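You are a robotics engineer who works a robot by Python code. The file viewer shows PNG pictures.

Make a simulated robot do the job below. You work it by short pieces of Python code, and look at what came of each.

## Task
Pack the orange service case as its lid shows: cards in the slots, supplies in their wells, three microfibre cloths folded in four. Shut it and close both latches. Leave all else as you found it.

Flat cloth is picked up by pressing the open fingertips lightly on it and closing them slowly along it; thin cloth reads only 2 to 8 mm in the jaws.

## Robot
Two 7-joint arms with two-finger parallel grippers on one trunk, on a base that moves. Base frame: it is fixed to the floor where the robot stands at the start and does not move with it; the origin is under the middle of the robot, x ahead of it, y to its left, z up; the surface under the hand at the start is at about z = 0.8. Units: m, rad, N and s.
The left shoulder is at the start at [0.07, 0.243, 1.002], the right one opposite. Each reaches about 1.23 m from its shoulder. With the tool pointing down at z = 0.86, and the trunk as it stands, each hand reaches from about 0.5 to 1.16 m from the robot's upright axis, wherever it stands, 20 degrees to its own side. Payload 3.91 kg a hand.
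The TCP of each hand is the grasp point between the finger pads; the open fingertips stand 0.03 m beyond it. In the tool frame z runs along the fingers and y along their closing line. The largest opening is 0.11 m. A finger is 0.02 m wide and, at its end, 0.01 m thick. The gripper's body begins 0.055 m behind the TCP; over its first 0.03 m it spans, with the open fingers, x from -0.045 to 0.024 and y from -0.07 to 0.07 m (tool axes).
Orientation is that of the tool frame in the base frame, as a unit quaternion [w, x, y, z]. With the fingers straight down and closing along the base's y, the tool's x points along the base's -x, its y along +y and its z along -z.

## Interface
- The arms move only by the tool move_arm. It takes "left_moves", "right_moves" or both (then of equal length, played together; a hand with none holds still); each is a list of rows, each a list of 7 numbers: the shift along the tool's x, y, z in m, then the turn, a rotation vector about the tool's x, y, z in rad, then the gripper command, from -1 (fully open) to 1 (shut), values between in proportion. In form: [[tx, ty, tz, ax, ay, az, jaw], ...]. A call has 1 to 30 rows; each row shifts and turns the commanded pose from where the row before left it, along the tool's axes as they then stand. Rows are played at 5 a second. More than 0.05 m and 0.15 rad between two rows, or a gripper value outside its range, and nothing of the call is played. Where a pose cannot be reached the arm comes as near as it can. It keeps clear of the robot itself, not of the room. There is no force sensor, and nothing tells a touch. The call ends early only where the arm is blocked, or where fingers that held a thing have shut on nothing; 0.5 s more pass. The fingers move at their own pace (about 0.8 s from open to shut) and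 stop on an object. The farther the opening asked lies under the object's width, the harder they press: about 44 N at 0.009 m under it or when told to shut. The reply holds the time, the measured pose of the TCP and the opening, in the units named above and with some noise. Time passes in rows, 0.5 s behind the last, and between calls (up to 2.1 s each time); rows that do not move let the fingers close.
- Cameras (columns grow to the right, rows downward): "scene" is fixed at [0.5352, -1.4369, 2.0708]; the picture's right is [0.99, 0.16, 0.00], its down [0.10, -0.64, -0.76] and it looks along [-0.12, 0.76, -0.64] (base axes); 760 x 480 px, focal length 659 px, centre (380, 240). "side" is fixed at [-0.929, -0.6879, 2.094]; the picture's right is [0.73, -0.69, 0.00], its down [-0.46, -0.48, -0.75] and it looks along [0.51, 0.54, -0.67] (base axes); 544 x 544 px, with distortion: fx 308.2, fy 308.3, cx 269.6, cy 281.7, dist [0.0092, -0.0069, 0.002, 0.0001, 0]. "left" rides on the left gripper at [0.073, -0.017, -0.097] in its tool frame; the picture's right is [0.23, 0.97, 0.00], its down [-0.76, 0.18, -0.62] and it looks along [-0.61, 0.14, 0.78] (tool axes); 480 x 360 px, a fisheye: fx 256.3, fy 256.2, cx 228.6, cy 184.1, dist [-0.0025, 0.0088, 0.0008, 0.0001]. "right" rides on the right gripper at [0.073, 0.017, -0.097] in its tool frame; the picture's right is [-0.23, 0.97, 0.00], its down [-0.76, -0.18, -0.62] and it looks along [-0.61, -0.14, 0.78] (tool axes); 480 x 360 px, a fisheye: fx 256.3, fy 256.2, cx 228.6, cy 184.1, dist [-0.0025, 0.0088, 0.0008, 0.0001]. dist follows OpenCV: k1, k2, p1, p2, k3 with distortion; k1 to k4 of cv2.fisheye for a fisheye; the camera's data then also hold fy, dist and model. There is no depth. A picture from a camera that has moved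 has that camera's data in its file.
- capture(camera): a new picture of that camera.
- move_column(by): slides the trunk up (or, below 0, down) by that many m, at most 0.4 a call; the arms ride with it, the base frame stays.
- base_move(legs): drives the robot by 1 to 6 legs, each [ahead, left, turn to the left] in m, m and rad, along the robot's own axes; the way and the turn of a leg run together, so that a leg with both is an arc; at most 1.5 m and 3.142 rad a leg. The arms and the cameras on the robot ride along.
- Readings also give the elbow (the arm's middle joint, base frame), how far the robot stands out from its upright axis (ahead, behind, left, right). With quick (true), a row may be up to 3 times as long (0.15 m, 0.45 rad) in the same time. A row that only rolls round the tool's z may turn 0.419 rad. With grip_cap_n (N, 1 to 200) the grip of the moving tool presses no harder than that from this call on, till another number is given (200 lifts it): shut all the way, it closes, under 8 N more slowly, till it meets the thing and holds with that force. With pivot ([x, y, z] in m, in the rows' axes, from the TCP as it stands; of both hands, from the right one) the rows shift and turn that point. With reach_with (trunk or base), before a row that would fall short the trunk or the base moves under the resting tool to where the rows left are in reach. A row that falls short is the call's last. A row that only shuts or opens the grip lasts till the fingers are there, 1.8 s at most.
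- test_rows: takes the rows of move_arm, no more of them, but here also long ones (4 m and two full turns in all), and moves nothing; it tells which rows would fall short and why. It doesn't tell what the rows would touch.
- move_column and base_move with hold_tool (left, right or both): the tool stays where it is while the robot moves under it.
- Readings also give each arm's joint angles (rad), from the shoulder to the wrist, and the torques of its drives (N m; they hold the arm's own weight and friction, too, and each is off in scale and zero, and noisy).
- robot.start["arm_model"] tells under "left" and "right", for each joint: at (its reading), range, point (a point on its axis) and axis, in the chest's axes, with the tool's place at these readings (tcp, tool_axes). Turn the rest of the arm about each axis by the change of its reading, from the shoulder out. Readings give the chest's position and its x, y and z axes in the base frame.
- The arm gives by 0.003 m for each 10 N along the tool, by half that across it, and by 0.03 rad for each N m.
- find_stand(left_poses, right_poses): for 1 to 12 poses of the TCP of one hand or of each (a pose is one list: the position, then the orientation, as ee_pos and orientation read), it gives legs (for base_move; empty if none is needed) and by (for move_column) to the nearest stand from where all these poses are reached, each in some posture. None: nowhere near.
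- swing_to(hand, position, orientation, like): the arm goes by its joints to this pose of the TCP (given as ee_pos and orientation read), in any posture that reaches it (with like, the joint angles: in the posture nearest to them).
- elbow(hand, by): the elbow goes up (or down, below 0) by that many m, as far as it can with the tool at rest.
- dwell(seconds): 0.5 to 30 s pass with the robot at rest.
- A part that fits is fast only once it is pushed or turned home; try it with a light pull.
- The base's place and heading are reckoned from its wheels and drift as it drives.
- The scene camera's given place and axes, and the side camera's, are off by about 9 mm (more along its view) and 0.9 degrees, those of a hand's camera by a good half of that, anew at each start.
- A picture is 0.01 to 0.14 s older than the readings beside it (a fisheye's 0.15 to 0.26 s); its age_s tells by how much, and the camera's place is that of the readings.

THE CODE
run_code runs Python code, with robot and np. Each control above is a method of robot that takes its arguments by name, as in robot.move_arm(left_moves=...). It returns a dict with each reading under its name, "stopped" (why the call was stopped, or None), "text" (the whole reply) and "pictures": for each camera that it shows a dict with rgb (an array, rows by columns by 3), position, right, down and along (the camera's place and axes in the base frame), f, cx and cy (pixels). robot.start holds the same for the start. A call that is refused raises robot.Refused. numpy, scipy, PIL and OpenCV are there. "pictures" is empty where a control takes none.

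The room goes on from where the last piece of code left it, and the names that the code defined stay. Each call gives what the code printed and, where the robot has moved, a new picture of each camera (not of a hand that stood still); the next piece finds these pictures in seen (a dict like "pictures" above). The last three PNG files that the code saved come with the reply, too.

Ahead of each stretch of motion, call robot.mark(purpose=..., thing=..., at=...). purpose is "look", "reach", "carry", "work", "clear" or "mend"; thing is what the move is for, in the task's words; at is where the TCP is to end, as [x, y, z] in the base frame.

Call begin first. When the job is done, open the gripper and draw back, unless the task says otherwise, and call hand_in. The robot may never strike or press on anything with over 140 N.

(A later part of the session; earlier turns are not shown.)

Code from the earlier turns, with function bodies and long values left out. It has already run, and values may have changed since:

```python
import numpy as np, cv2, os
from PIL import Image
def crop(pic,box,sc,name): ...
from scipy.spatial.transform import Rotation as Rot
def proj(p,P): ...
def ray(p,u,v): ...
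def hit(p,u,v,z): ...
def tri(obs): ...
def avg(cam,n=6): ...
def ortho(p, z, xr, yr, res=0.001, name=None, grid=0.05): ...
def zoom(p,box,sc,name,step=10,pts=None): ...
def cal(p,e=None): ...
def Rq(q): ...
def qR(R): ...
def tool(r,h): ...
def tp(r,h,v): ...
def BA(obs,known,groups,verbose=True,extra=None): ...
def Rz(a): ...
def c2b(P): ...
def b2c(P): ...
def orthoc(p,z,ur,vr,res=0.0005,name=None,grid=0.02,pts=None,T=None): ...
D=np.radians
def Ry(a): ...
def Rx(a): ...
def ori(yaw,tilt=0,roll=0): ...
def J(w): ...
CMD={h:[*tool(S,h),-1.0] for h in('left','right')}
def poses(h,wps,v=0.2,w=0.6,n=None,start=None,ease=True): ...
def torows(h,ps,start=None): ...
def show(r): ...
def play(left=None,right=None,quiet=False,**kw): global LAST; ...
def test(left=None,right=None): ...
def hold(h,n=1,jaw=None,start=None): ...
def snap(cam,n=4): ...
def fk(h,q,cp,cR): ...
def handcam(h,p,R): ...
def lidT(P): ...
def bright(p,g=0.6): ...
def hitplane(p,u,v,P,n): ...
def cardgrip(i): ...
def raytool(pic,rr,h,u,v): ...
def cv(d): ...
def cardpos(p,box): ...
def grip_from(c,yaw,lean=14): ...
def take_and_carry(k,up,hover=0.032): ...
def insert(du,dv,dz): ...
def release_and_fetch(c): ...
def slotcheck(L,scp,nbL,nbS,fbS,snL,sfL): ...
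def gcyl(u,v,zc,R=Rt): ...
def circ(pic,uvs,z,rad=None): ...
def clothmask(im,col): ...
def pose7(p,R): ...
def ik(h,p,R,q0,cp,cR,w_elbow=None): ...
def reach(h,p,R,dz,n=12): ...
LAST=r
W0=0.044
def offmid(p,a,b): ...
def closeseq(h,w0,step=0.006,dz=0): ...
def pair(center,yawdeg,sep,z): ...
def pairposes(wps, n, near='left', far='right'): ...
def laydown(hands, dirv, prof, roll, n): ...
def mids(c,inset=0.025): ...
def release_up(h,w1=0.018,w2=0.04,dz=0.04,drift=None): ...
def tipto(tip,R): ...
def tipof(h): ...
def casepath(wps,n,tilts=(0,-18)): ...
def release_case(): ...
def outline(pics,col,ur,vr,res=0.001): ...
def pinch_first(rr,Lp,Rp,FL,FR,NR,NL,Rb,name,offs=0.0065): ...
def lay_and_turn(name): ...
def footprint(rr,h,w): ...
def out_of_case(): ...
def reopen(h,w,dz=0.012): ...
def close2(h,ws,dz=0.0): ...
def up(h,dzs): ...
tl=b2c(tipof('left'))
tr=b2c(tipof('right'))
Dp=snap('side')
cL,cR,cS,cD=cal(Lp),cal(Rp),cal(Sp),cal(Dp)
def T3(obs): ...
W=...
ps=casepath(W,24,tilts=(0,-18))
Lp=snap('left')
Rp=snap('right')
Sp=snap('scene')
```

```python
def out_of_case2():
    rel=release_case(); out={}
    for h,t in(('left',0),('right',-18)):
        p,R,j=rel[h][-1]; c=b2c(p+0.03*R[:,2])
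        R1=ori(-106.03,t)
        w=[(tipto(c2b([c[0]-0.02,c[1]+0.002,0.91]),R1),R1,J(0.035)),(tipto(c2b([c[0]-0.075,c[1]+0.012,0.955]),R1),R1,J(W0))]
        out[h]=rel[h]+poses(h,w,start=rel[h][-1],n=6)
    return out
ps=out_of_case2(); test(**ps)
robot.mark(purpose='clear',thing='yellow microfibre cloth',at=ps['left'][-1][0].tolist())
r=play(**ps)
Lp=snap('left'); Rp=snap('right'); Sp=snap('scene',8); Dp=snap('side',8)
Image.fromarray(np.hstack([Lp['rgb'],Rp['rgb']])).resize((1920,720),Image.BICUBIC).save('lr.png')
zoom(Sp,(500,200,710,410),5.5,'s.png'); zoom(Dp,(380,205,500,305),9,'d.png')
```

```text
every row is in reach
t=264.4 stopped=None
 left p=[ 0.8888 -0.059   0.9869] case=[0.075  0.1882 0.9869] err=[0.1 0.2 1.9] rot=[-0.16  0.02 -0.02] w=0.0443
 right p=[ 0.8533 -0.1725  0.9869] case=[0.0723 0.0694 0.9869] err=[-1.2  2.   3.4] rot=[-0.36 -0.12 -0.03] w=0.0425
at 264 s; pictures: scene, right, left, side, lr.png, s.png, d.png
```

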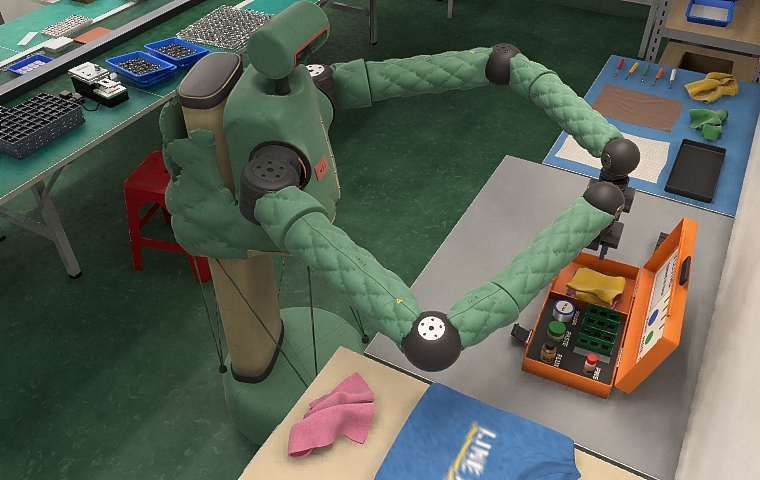

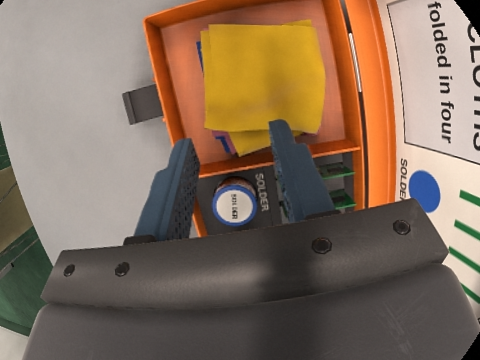

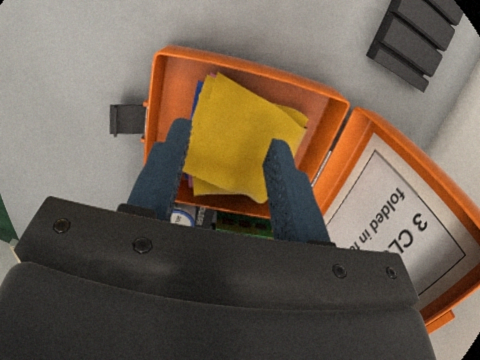

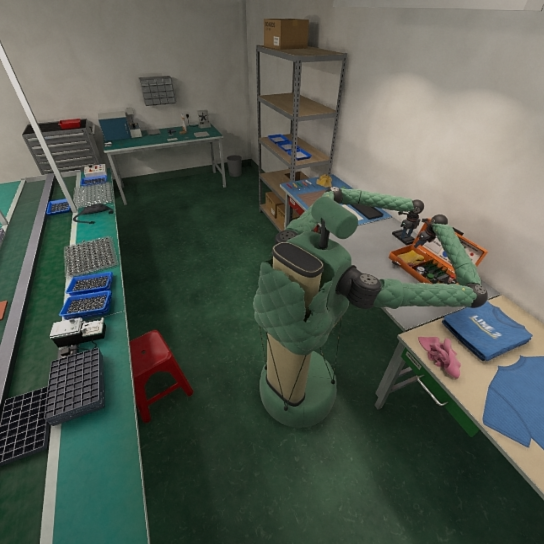

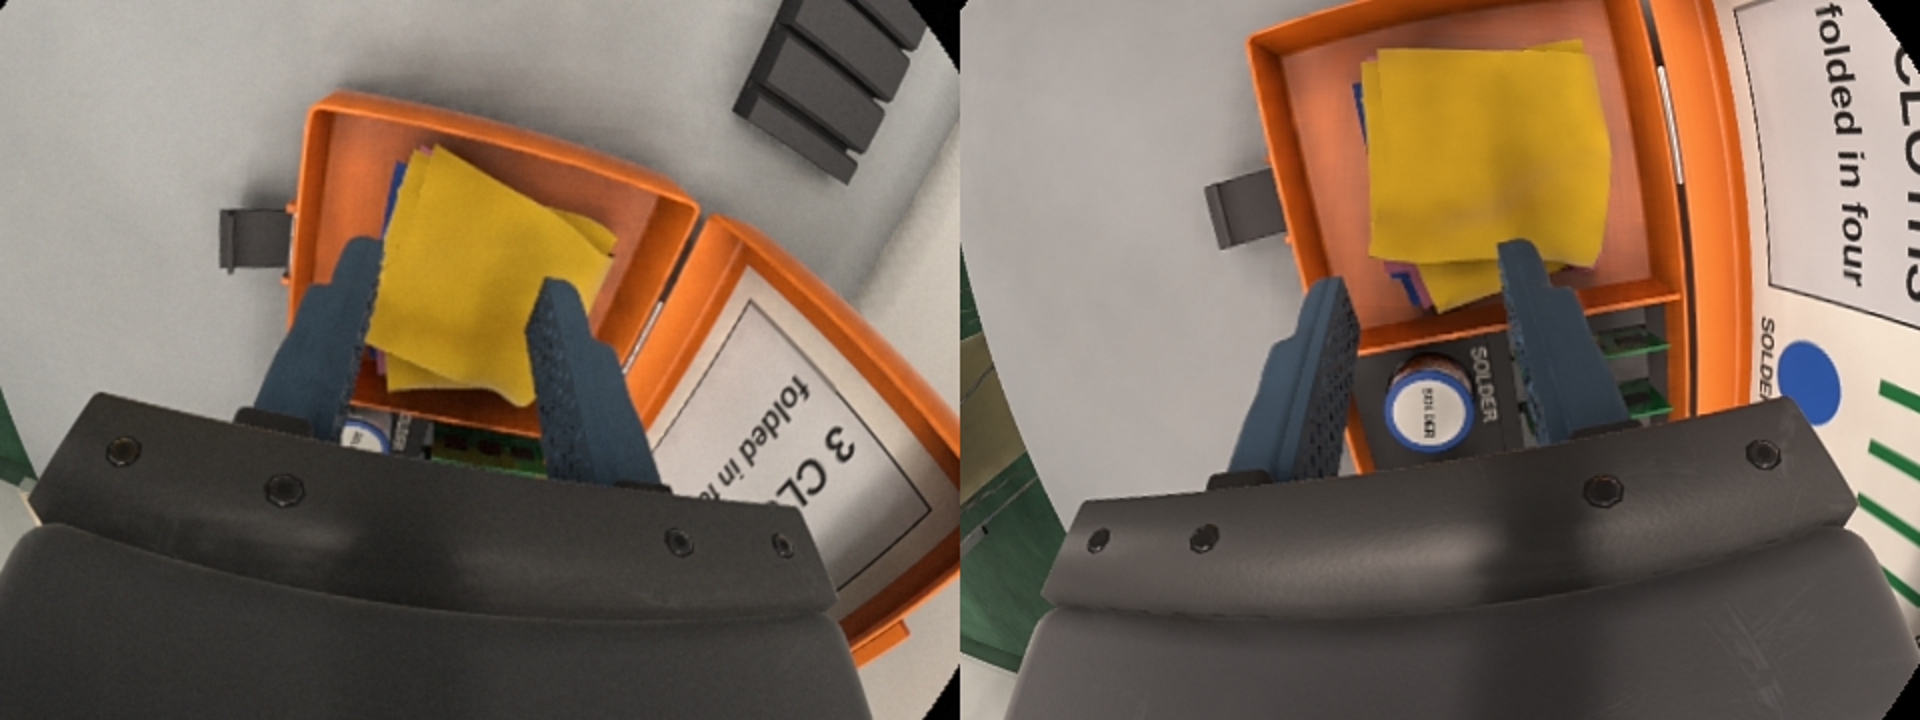

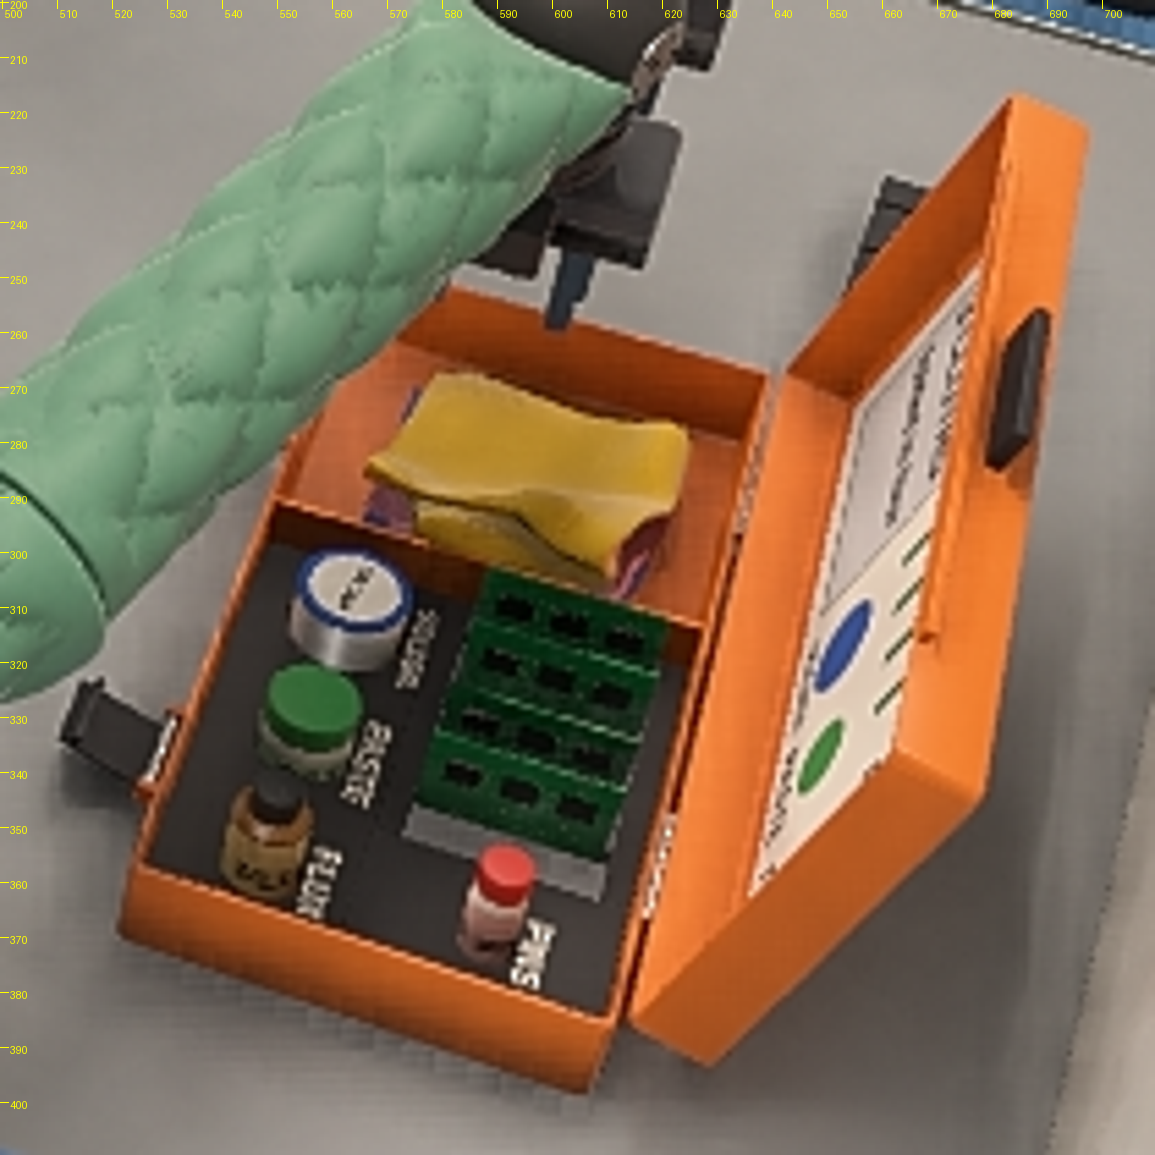

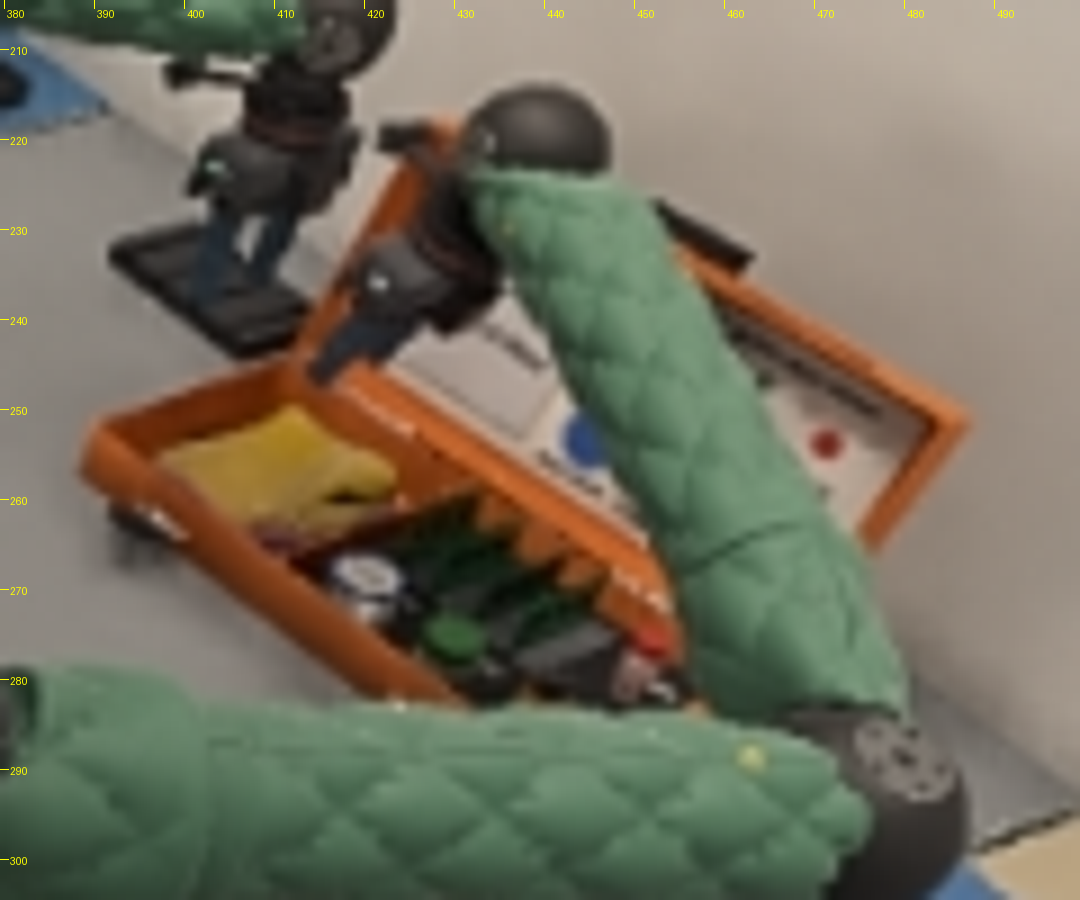

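```python
cL,cR,cS,cD=cal(Lp),cal(Rp),cal(Sp),cal(Dp)
def hv(c,u,v,vv): 
    return b2c(hitplane(c,u,v,c2b([0,vv,0.8]),cv([0,1,0]))).round(4)
zoom(Sp,(655,205,710,360),7,'s.png',step=5); zoom(Sp,(595,360,650,410),18,'s2.png',step=5)
zoom(Rp,(300,0,480,200),5,'r.png')
for nm,u,v,vv in [('rim TL',683.3,217,0.208),('out TL',697,222.7,0.208),('rim TR',662,335.5,-0.208),('out TR',678.8,343.6,-0.208),('lid hinge R',614,384.7,-0.208),('lid back R',628.5,393,-0.208),('base rim BR',611.5,384.7,-0.208),('base rim FR',524.5,357.5,-0.208),('base bot BR',606.5,398,-0.208),('base bot FR',521,369,-0.208),('lid hinge L',642.5,266.7,0.208),('base rim BL',639.5,267.3,0.208)]:
    print(nm,hv(cS,u,v,vv))
print('yellow FR',T3([(cL,368/2,339/2),(cR,(1371-960)/2,255/2),(cS,566,284.5)]))
print('yellow BL',T3([(cL,612/2,256/2),(cR,(1590-960)/2,56/2)]))
```

```text
rim TL [0.2575 0.208  0.9884]
out TL [0.291  0.208  0.9815]
rim TR [ 0.2564 -0.208   0.9984]
out TR [ 0.2908 -0.208   0.99  ]
lid hinge R [ 0.2045 -0.208   0.8026]
lid back R [ 0.2386 -0.208   0.7908]
base rim BR [ 0.1996 -0.208   0.7998]
base rim FR [ 0.0013 -0.208   0.7944]
base bot BR [ 0.1994 -0.208   0.7484]
base bot FR [-0.0012 -0.208   0.7489]
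lid hinge L [0.2072 0.208  0.7988]
base rim BL [0.2006 0.208  0.7939]
yellow FR (array([0.0398, 0.0764, 0.839 ]), [array([-5.7, -1.1]), array([1.2, 0.2]), array([2.3, 0.6])])
yellow BL (array([0.172 , 0.16  , 0.8311]), [array([0.4, 0.1]), array([-0.4,  0.2])])
at 264 s; pictures: s.png, s2.png, r.png
```

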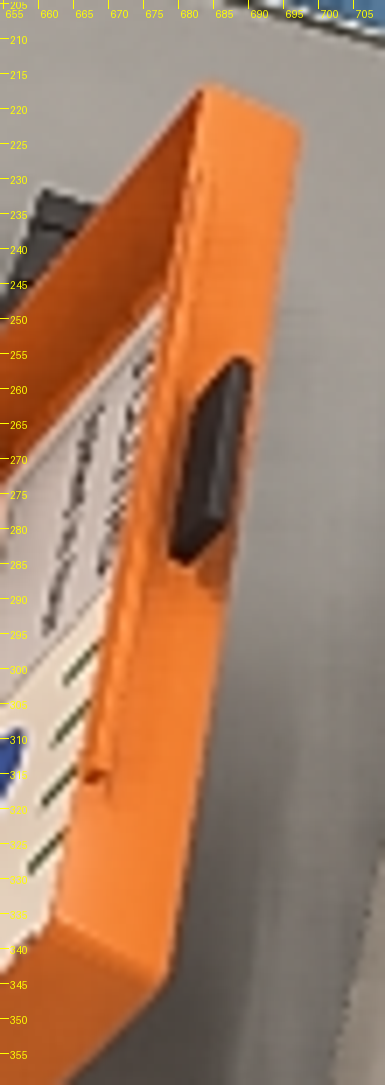

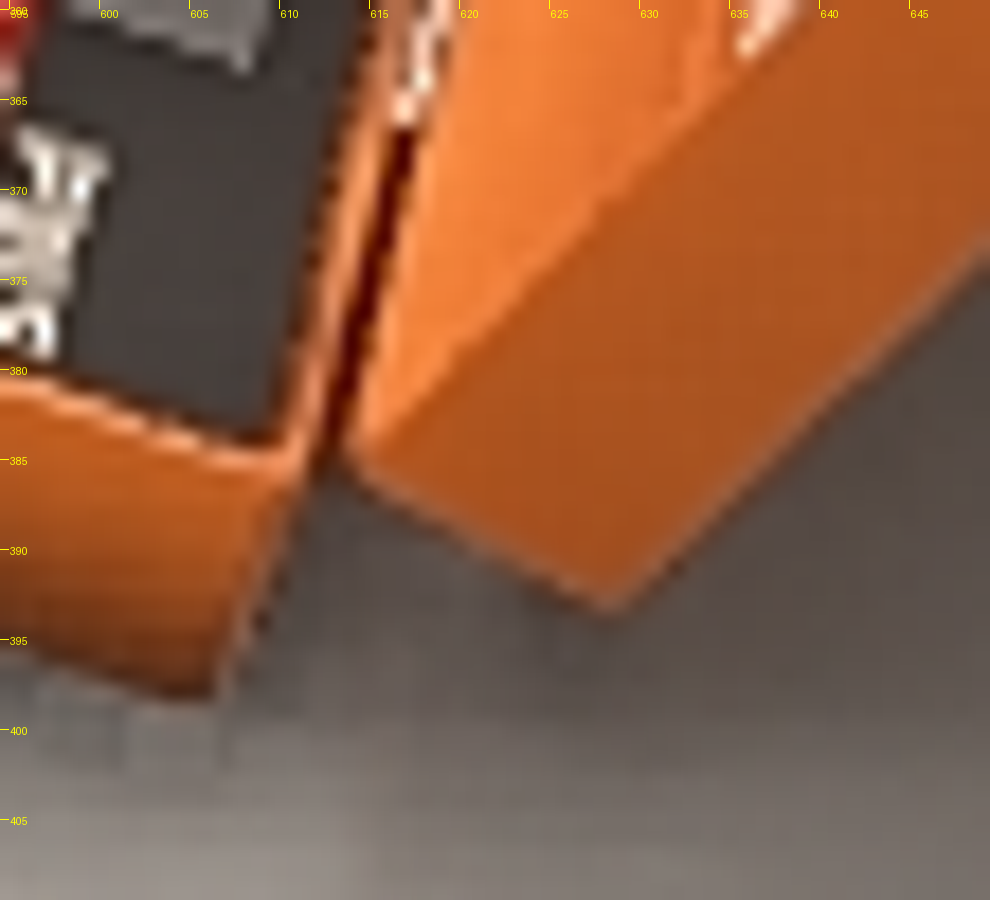

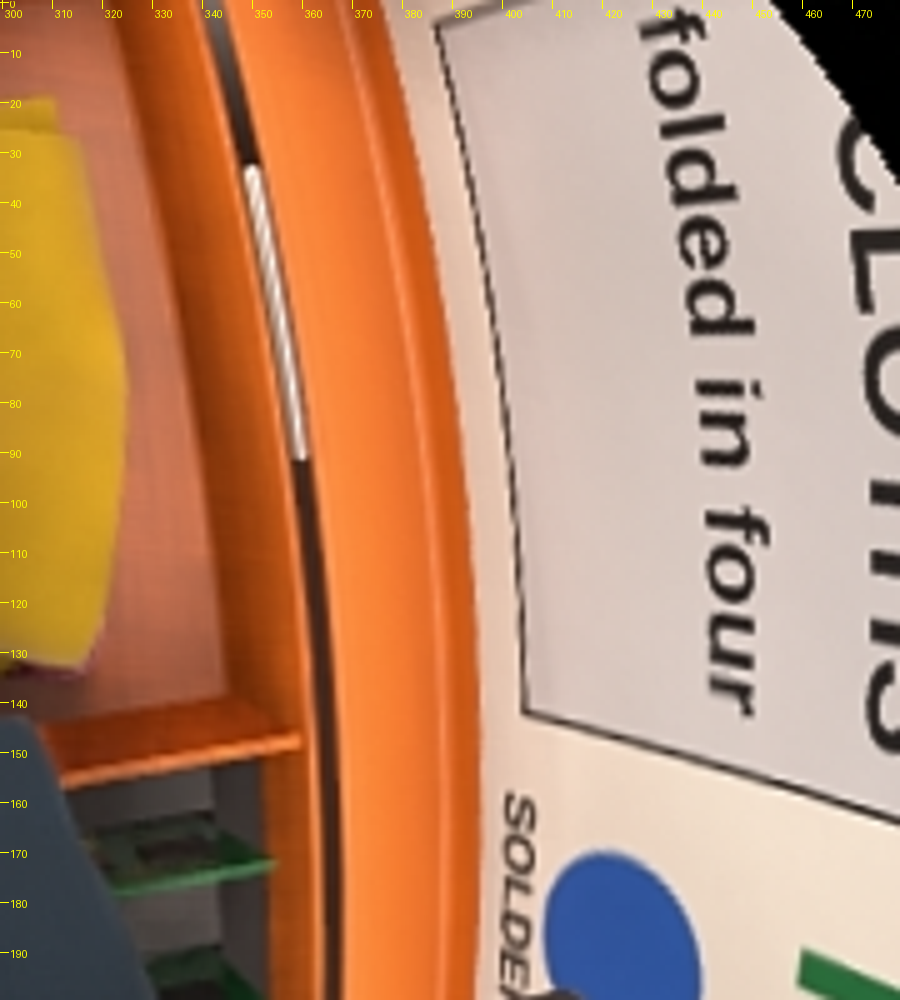

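```python
for nm,u,v,vv in [('rim TL',683.3,217,0.208),('out TL',697,222.7,0.208),('rim TR',662,335.5,-0.208),('out TR',678.8,343.6,-0.208),('lid hinge R',614,384.7,-0.208),('lid back R',628.5,393,-0.208),('base rim BR',611.5,384.7,-0.208),('base rim FR',524.5,357.5,-0.208),('base bot BR',606.5,398,-0.208),('base bot FR',521,369,-0.208),('lid hinge L',642.5,266.7,0.208),('base rim BL',639.5,267.3,0.208)]:
    print(nm,hv(Sp,u,v,vv))
```

```text
rim TL [0.2532 0.208  1.0398]
out TL [0.2864 0.208  1.0332]
rim TR [ 0.2533 -0.208   1.0447]
out TR [ 0.2872 -0.208   1.0367]
lid hinge R [ 0.2016 -0.208   0.8552]
lid back R [ 0.2352 -0.208   0.844 ]
base rim BR [ 0.1968 -0.208   0.8525]
base rim FR [ 0.0012 -0.208   0.8463]
base bot BR [ 0.1965 -0.208   0.803 ]
base bot FR [-0.0012 -0.208   0.8026]
lid hinge L [0.203  0.208  0.8545]
base rim BL [0.1965 0.208  0.8498]
at 264 s; pictures: none, as the robot has not moved
```

```python
zoom(Sp,(670,248,700,295),20,'s.png',step=5); zoom(Dp,(440,218,475,245),26,'d.png',step=5)
Hh=np.array([0.2005,0.8485])
def lidc(P,th=105.3):
    d=np.array([P[0],P[2]])-Hh; t=D(th); return np.array([d@[-np.cos(t),np.sin(t)],P[1],d@[np.sin(t),np.cos(t)]]).round(4)
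def lid2c(rad,v,nn,th):
    t=D(th); q=Hh+rad*np.array([-np.cos(t),np.sin(t)])+nn*np.array([np.sin(t),np.cos(t)]); return np.array([q[0],v,q[1]])
for nm,u,v in [('wall',738,215),('wall2',700,385),('wall3',680,470)]:
    print(nm,b2c(hit(cS,u,v,0.80)).round(3))
for nm,u,v,vv in [('rim TL',683.3,217,0.208),('out TL',697,222.7,0.208),('rim TR',662,335.5,-0.208),('out TR',678.8,343.6,-0.208)]:
    print(nm,lidc(hv(Sp,u,v,vv)))
Image.fromarray(Sp['rgb']).crop((600,150,760,480)).resize((480,990),Image.BICUBIC).save('w.png')
```

```text
wall [0.434 0.623 0.8  ]
wall2 [ 0.385 -0.081  0.8  ]
wall3 [ 0.367 -0.323  0.8  ]
rim TL [0.1984 0.208  0.0004]
out TL [0.2008 0.208  0.0341]
rim TR [ 0.2032 -0.208  -0.0008]
out TR [ 0.2044 -0.208   0.034 ]
at 264 s; pictures: s.png, d.png, w.png
```

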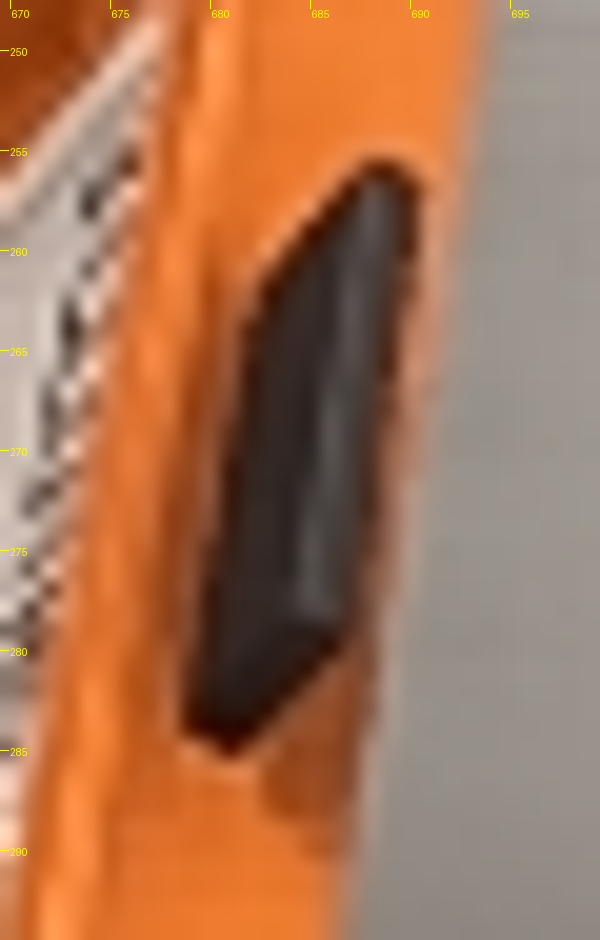

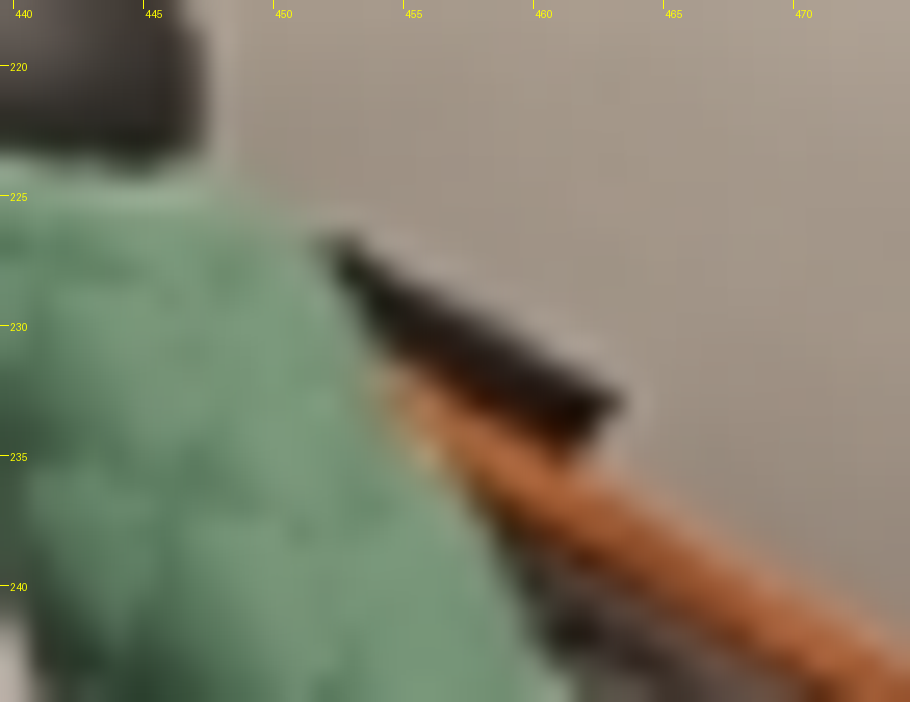

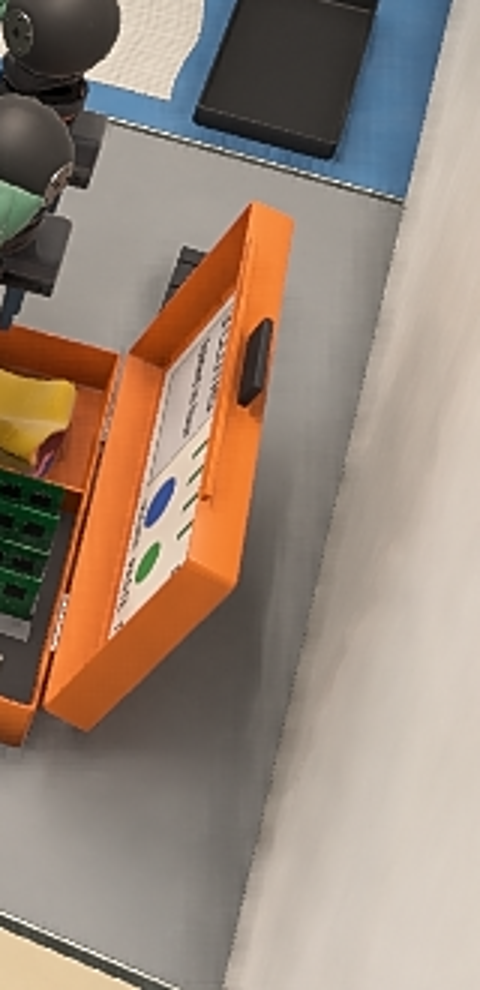

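```python
for vv in(-0.035,-0.04):
    print(vv,[lidc(hv(Sp,u,v,vv)) for u,v in[(678.6,283.7),(681.2,285.2),(686.8,279.3),(684.4,278.2)]])
for vv in(0.035,0.04):
    print(vv,[lidc(hv(Sp,u,v,vv)) for u,v in[(682.3,261.8),(687.8,255.3),(690.5,256.6)]])
print('ridge end',[lidc(hv(Sp,u,v,-0.14)) for u,v in[(666.3,315.5),(669.5,315.8)]])
print(T3([(cS,686.8,279.3),(cD,463.5,233)]), lidc(T3([(cS,686.8,279.3),(cD,463.5,233)])[0]))
print(ori(-106.03,0).round(2), (Rot.from_rotvec(cv([0,1,0])*D(10)).as_matrix()@ori(-106.03,0))[:,2]@cv([1,0,0]))
```

```text
-0.035 [array([ 0.2015, -0.035 ,  0.015 ]), array([ 0.2009, -0.035 ,  0.0212]), array([ 0.222 , -0.035 ,  0.0215]), array([ 0.2218, -0.035 ,  0.0161])]
-0.04 [array([ 0.2054, -0.04  ,  0.0133]), array([ 0.2049, -0.04  ,  0.0195]), array([ 0.2259, -0.04  ,  0.0197]), array([ 0.2256, -0.04  ,  0.0144])]
0.035 [array([0.2061, 0.035 , 0.0128]), array([0.2285, 0.035 , 0.0124]), array([0.2285, 0.035 , 0.0187])]
0.04 [array([0.2024, 0.04  , 0.0144]), array([0.2249, 0.04  , 0.0141]), array([0.2249, 0.04  , 0.0204])]
ridge end [array([ 0.1959, -0.14  ,  0.0035]), array([ 0.1992, -0.14  ,  0.0088])]
(array([ 0.2787, -0.043 ,  1.0626]), [array([-0.2,  0.4]), array([-0. , -0.1])]) [ 0.2271 -0.043   0.0189]
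[[ 0.28  0.96  0.  ]
 [ 0.96 -0.28  0.  ]
 [ 0.    0.   -1.  ]] -0.1736481776669303
at 264 s; pictures: none, as the robot has not moved
```

```python
def Rphi(phi,yaw=-106.03): return Rot.from_rotvec(cv([0,1,0])*D(phi-90)).as_matrix()@ori(yaw,0)
def tabpose(th,phi,back=0.0,v=0.0,dn=0.0):
    M=lid2c(0.2155,v,0.018+dn,th); R=Rphi(phi)
    return (c2b(M)+R[:,2]*(0.006-0.03-back),R)
def tipw(c,R,j=None): return (tipto(c2b(c),R),R,j)
ph,Rh=tabpose(105.3,95,back=0.04)
rp=poses('right',[tipw([0.105,0.06,1.035],ori(-106.03,-11),J(0.04)),tipw([0.19,0.025,1.095],Rphi(92)@np.eye(3)),(ph,Rh,J(0.036))],n=11)
lp=poses('left',[tipw([0.06,0.30,0.97],ori(-106.03,0),J(0.0))],n=8)
arc=[(*tabpose(th,np.interp(th,[0,105.3],[20,95])),J(0.013)) for th in np.linspace(105.3,0,14)]
lat=[tipw([-0.06,-0.05,0.87],Rphi(28),1),tipw([-0.075,-0.12,0.815],Rphi(35),1),tipw([-0.046,-0.12,0.812],Rphi(35),1),tipw([-0.018,-0.12,0.85],Rphi(35),1),tipw([-0.075,0,0.85],Rphi(35),1),tipw([-0.075,0.12,0.815],Rphi(35),1),tipw([-0.046,0.12,0.812],Rphi(35),1),tipw([-0.018,0.12,0.85],Rphi(35),1)]
seq=rp[1::2]+[rp[-1]]+arc+lat; print(len(seq))
t=test(right=seq,left=[lp[min(2*i+1,len(lp)-1)] for i in range(len(seq))])
print(LAST['right_joint angles'],LAST['right_elbow'])
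```

```text
28
every row is in reach
[1.407, 0.744, -1.243, 1.669, -1.571, 1.501, -0.389] [0.488, -0.582, 1.07]
at 264 s; pictures: scene, side
```

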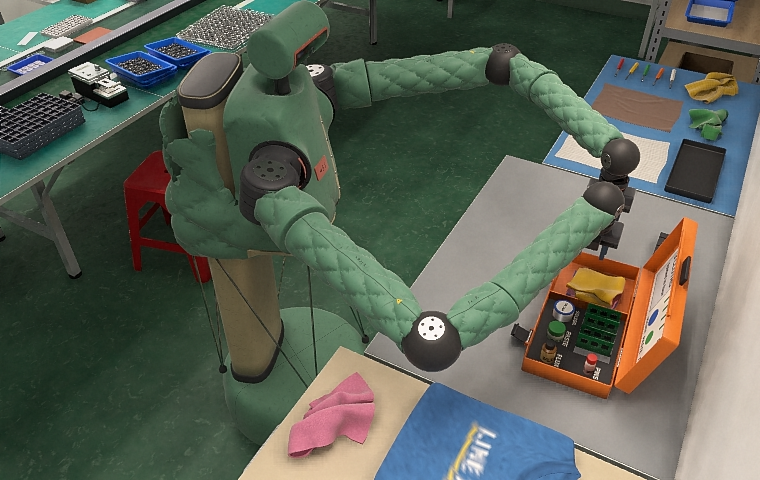

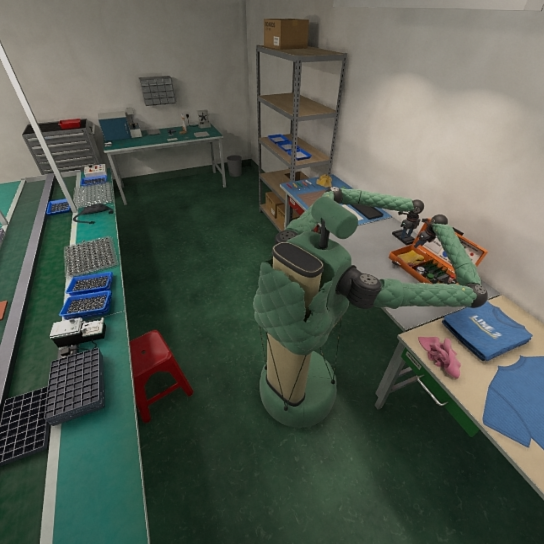

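```python
q=np.array(LAST['right_joint angles']); cp=np.array(LAST['chest position']); cR=np.array(LAST['chest axes']).T
for i,(p,R,j) in enumerate(seq):
    q,e,pts=ik('right',p,R,q,cp,cR)
    if i%3==0 or i>19: print(i,q.round(2),'elbow',pts[3].round(2),'wrist',b2c(pts[5]).round(3),round(e,3))
robot.mark(purpose='reach',thing='lid of the orange service case',at=ph.tolist())
r=play(left=lp,right=rp+[rp[-1]])
Lp=snap('left'); Rp=snap('right'); Sp=snap('scene',8); Dp=snap('side',8)
tabc=[c2b(lid2c(a,v,n,105.3)) for a in(0.2005,0.2215) for v in(-0.038,0.038) for n in(0.015,0.021)]
zoom(Rp,(130,40,350,240),5,'r.png',pts=tabc)
zoom(Sp,(620,180,740,330),7,'s.png')
```

```text
0 [ 1.46  0.72 -1.25  1.6  -1.55  1.58 -0.42] elbow [ 0.5  -0.57  1.09] wrist [0.084 0.014 1.208] 0.0
3 [ 1.66  0.53 -1.34  1.09 -1.59  1.88 -0.72] elbow [ 0.56 -0.49  1.18] wrist [0.221 0.019 1.315] 0.0
6 [ 1.64  0.44 -1.38  0.82 -1.63  1.84 -0.91] elbow [ 0.58 -0.44  1.17] wrist [ 0.293 -0.     1.265] 0.0
9 [ 1.61  0.69 -1.36  1.42 -1.76  1.7  -0.59] elbow [ 0.51 -0.56  1.15] wrist [0.139 0.    1.273] 0.0
12 [ 1.57  0.83 -1.39  1.84 -2.02  1.59 -0.32] elbow [ 0.47 -0.61  1.13] wrist [-0.008  0.     1.225] 0.0
15 [ 1.48  0.9  -1.47  2.13 -2.42  1.56 -0.08] elbow [ 0.44 -0.64  1.1 ] wrist [-0.128  0.     1.125] 0.0
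18 [ 1.63  0.86 -1.94  2.24 -2.86  1.55  0.3 ] elbow [ 0.45 -0.63  1.14] wrist [-0.203  0.     0.99 ] 0.0
20 [ 2.07  0.68 -2.56  2.37 -2.79  1.44  0.76] elbow [ 0.47 -0.57  1.31] wrist [-0.254 -0.05   0.973] 0.0
21 [ 2.    0.9  -2.57  2.39 -2.86  1.34  0.61] elbow [ 0.41 -0.65  1.25] wrist [-0.255 -0.119  0.942] 0.009
22 [ 2.    0.9  -2.56  2.33 -2.86  1.28  0.59] elbow [ 0.41 -0.65  1.25] wrist [-0.226 -0.12   0.938] 0.0
23 [ 2.08  0.91 -2.55  2.3  -2.77  1.23  0.53] elbow [ 0.39 -0.66  1.27] wrist [-0.198 -0.12   0.976] 0.0
24 [ 1.97  0.65 -2.4   2.33 -2.65  1.43  0.68] elbow [ 0.49 -0.55  1.27] wrist [-0.255  0.     0.976] 0.0
25 [ 1.85  0.42 -2.28  2.17 -2.55  1.49  0.74] elbow [ 0.57 -0.43  1.24] wrist [-0.255  0.12   0.941] 0.0
26 [ 1.85  0.43 -2.29  2.11 -2.56  1.44  0.7 ] elbow [ 0.57 -0.44  1.24] wrist [-0.226  0.12   0.938] 0.0
27 [ 1.9   0.46 -2.27  2.09 -2.51  1.39  0.64] elbow [ 0.55 -0.45  1.27] wrist [-0.198  0.12   0.976] 0.0
t=267.1 stopped=None
 left p=[0.9058 0.0525 1.0022] case=[0.0606 0.3001 1.0022] err=[ 0.6 -0.1  2.2] rot=[0.18 0.14 0.07] w=0.0000
 right p=[ 1.0326 -0.295   1.1192] case=[0.2784 0.0011 1.1192] err=[-1.5  1.6  3.8] rot=[-0.28 -0.17  0.17] w=0.0364
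at 267 s; pictures: scene, right, left, side, r.png, s.png
```

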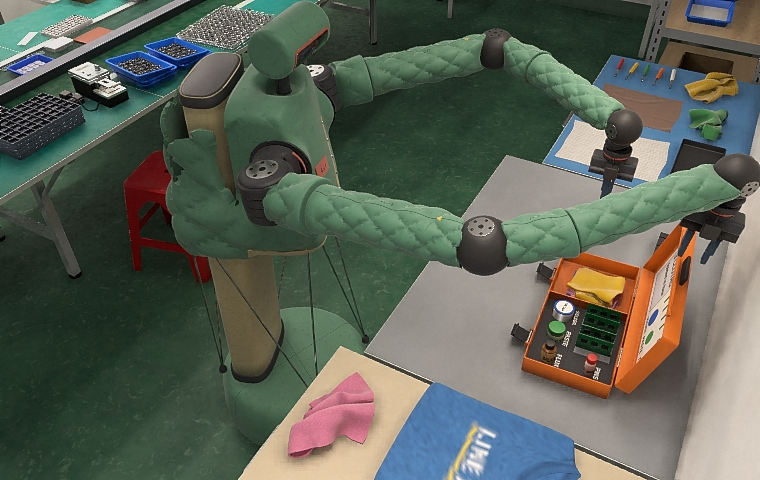

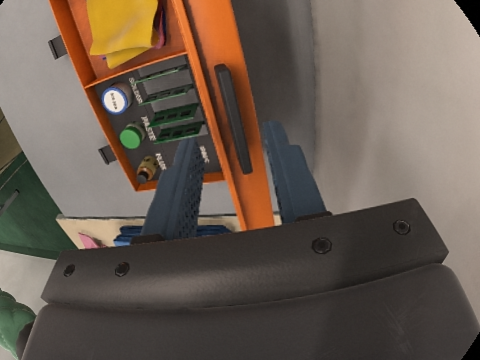

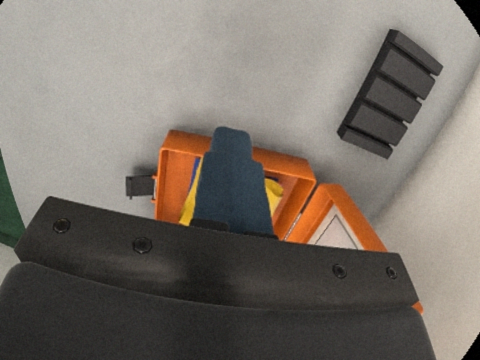

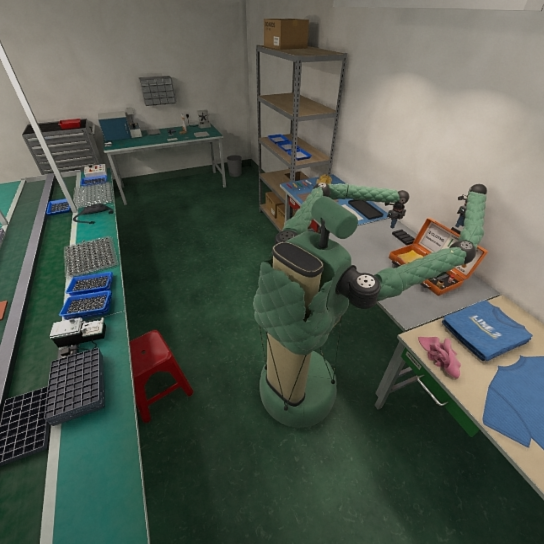

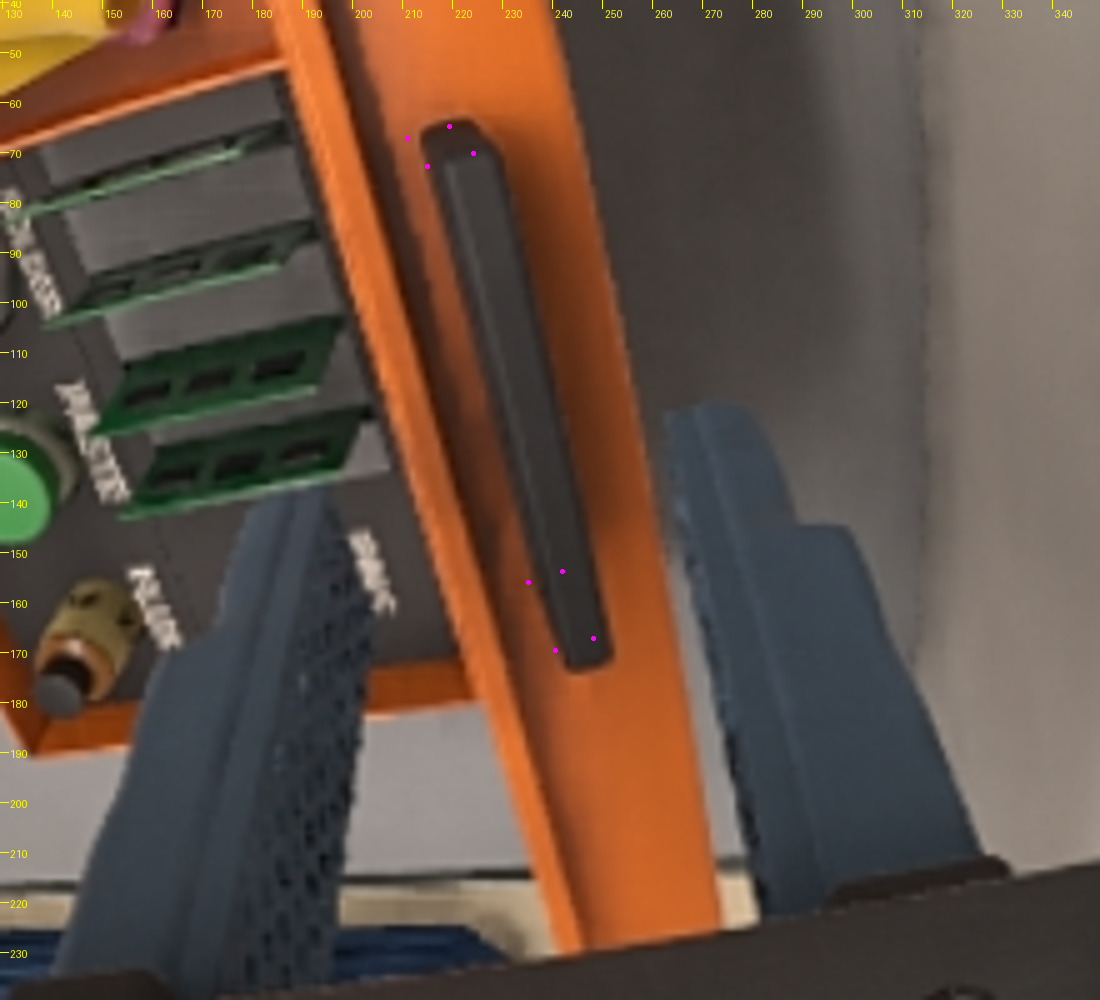

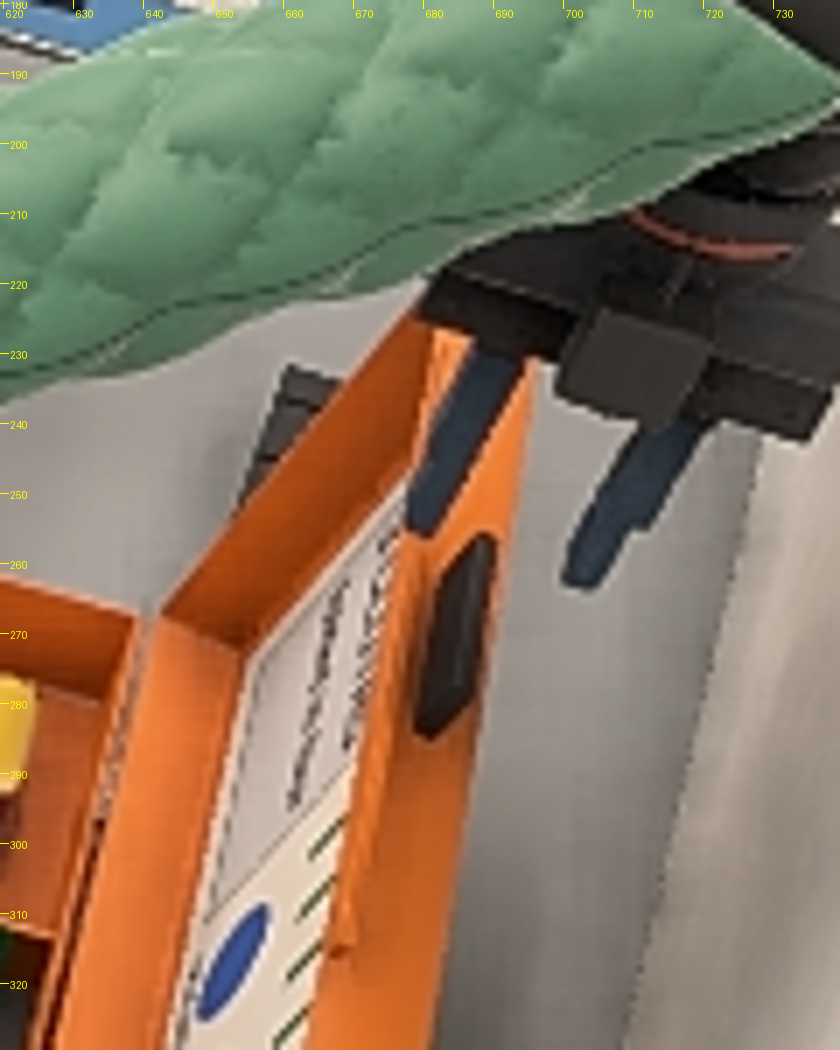

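```python
cR,cS=cal(Rp),cal(Sp)
for o in [((218.5,72.5),(687.8,255.3)),((228.5,70),(690.5,256.6)),((243,174.5),(684.4,278.2)),((252,171.5),(686.8,279.3)),((213.5,66),(682.3,261.8))]:
    P,res=T3([(cR,*o[0]),(cS,*o[1])]); print(P,lidc(P),res)
p,R=tool(r,'right')
for s in(-1,1):
    print('fingertip',s,proj(cS,p+R@np.array([-0.01,s*(0.0182+0.004),0.03])),proj(cR,p+R@np.array([0.01,s*0.0182,0.03])))
print(b2c(p),b2c(CMD['right'][0]))
```

```text
[0.2737 0.0364 1.0643] [0.2275 0.0364 0.0137] [array([-1.3,  0. ]), array([0.3, 0.2])]
[0.2797 0.0363 1.0628] [0.2276 0.0363 0.0198] [array([-1.2,  0. ]), array([0.3, 0.1])]
[ 0.2735 -0.0414  1.0636] [ 0.2267 -0.0414  0.0137] [array([ 0.3, -0. ]), array([-0.1, -0. ])]
[ 0.2796 -0.0409  1.0619] [ 0.2267 -0.0409  0.02  ] [array([-0.8,  0. ]), array([0.3, 0.1])]
[0.2679 0.0366 1.0425] [0.2049 0.0366 0.0138] [array([-0.7,  0. ]), array([0.2, 0.1])]
fingertip -1 [679.973  256.6522] [195.2307 134.2821]
fingertip 1 [701.3517 263.7301] [260.0221 121.041 ]
[0.2784 0.0011 1.1192] [ 0.2803 -0.      1.1154]
at 267 s; pictures: none, as the robot has not moved
```

```python
p1,R1=tabpose(105.3,95,back=0.012,dn=0.0015); p0,R0t=tabpose(105.3,95,dn=0.0015)
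rp=poses('right',[(p1,R1,J(0.024)),(p0,R0t,J(0.013))],n=6)
robot.mark(purpose='reach',thing='lid of the orange service case',at=p0.tolist())
r=play(right=rp,grip_cap_n=15)
Rp=snap('right'); Sp=snap('scene',8)
zoom(Rp,(130,40,350,240),5,'r.png'); zoom(Sp,(650,220,730,310),11,'s.png')
```

```text
t=269.0 stopped=None
 left p=[0.9058 0.0528 1.002 ] case=[0.0605 0.3004 1.002 ] err=[0.6 0.2 2. ] rot=[0.18 0.14 0.07] w=0.0000
 right p=[ 1.0304 -0.2937  1.0812] case=[0.2759 0.0018 1.0812] err=[-1.7  2.3  6.1] rot=[0.16 0.01 0.  ] w=0.0137
at 269 s; pictures: scene, right, side, r.png, s.png
```

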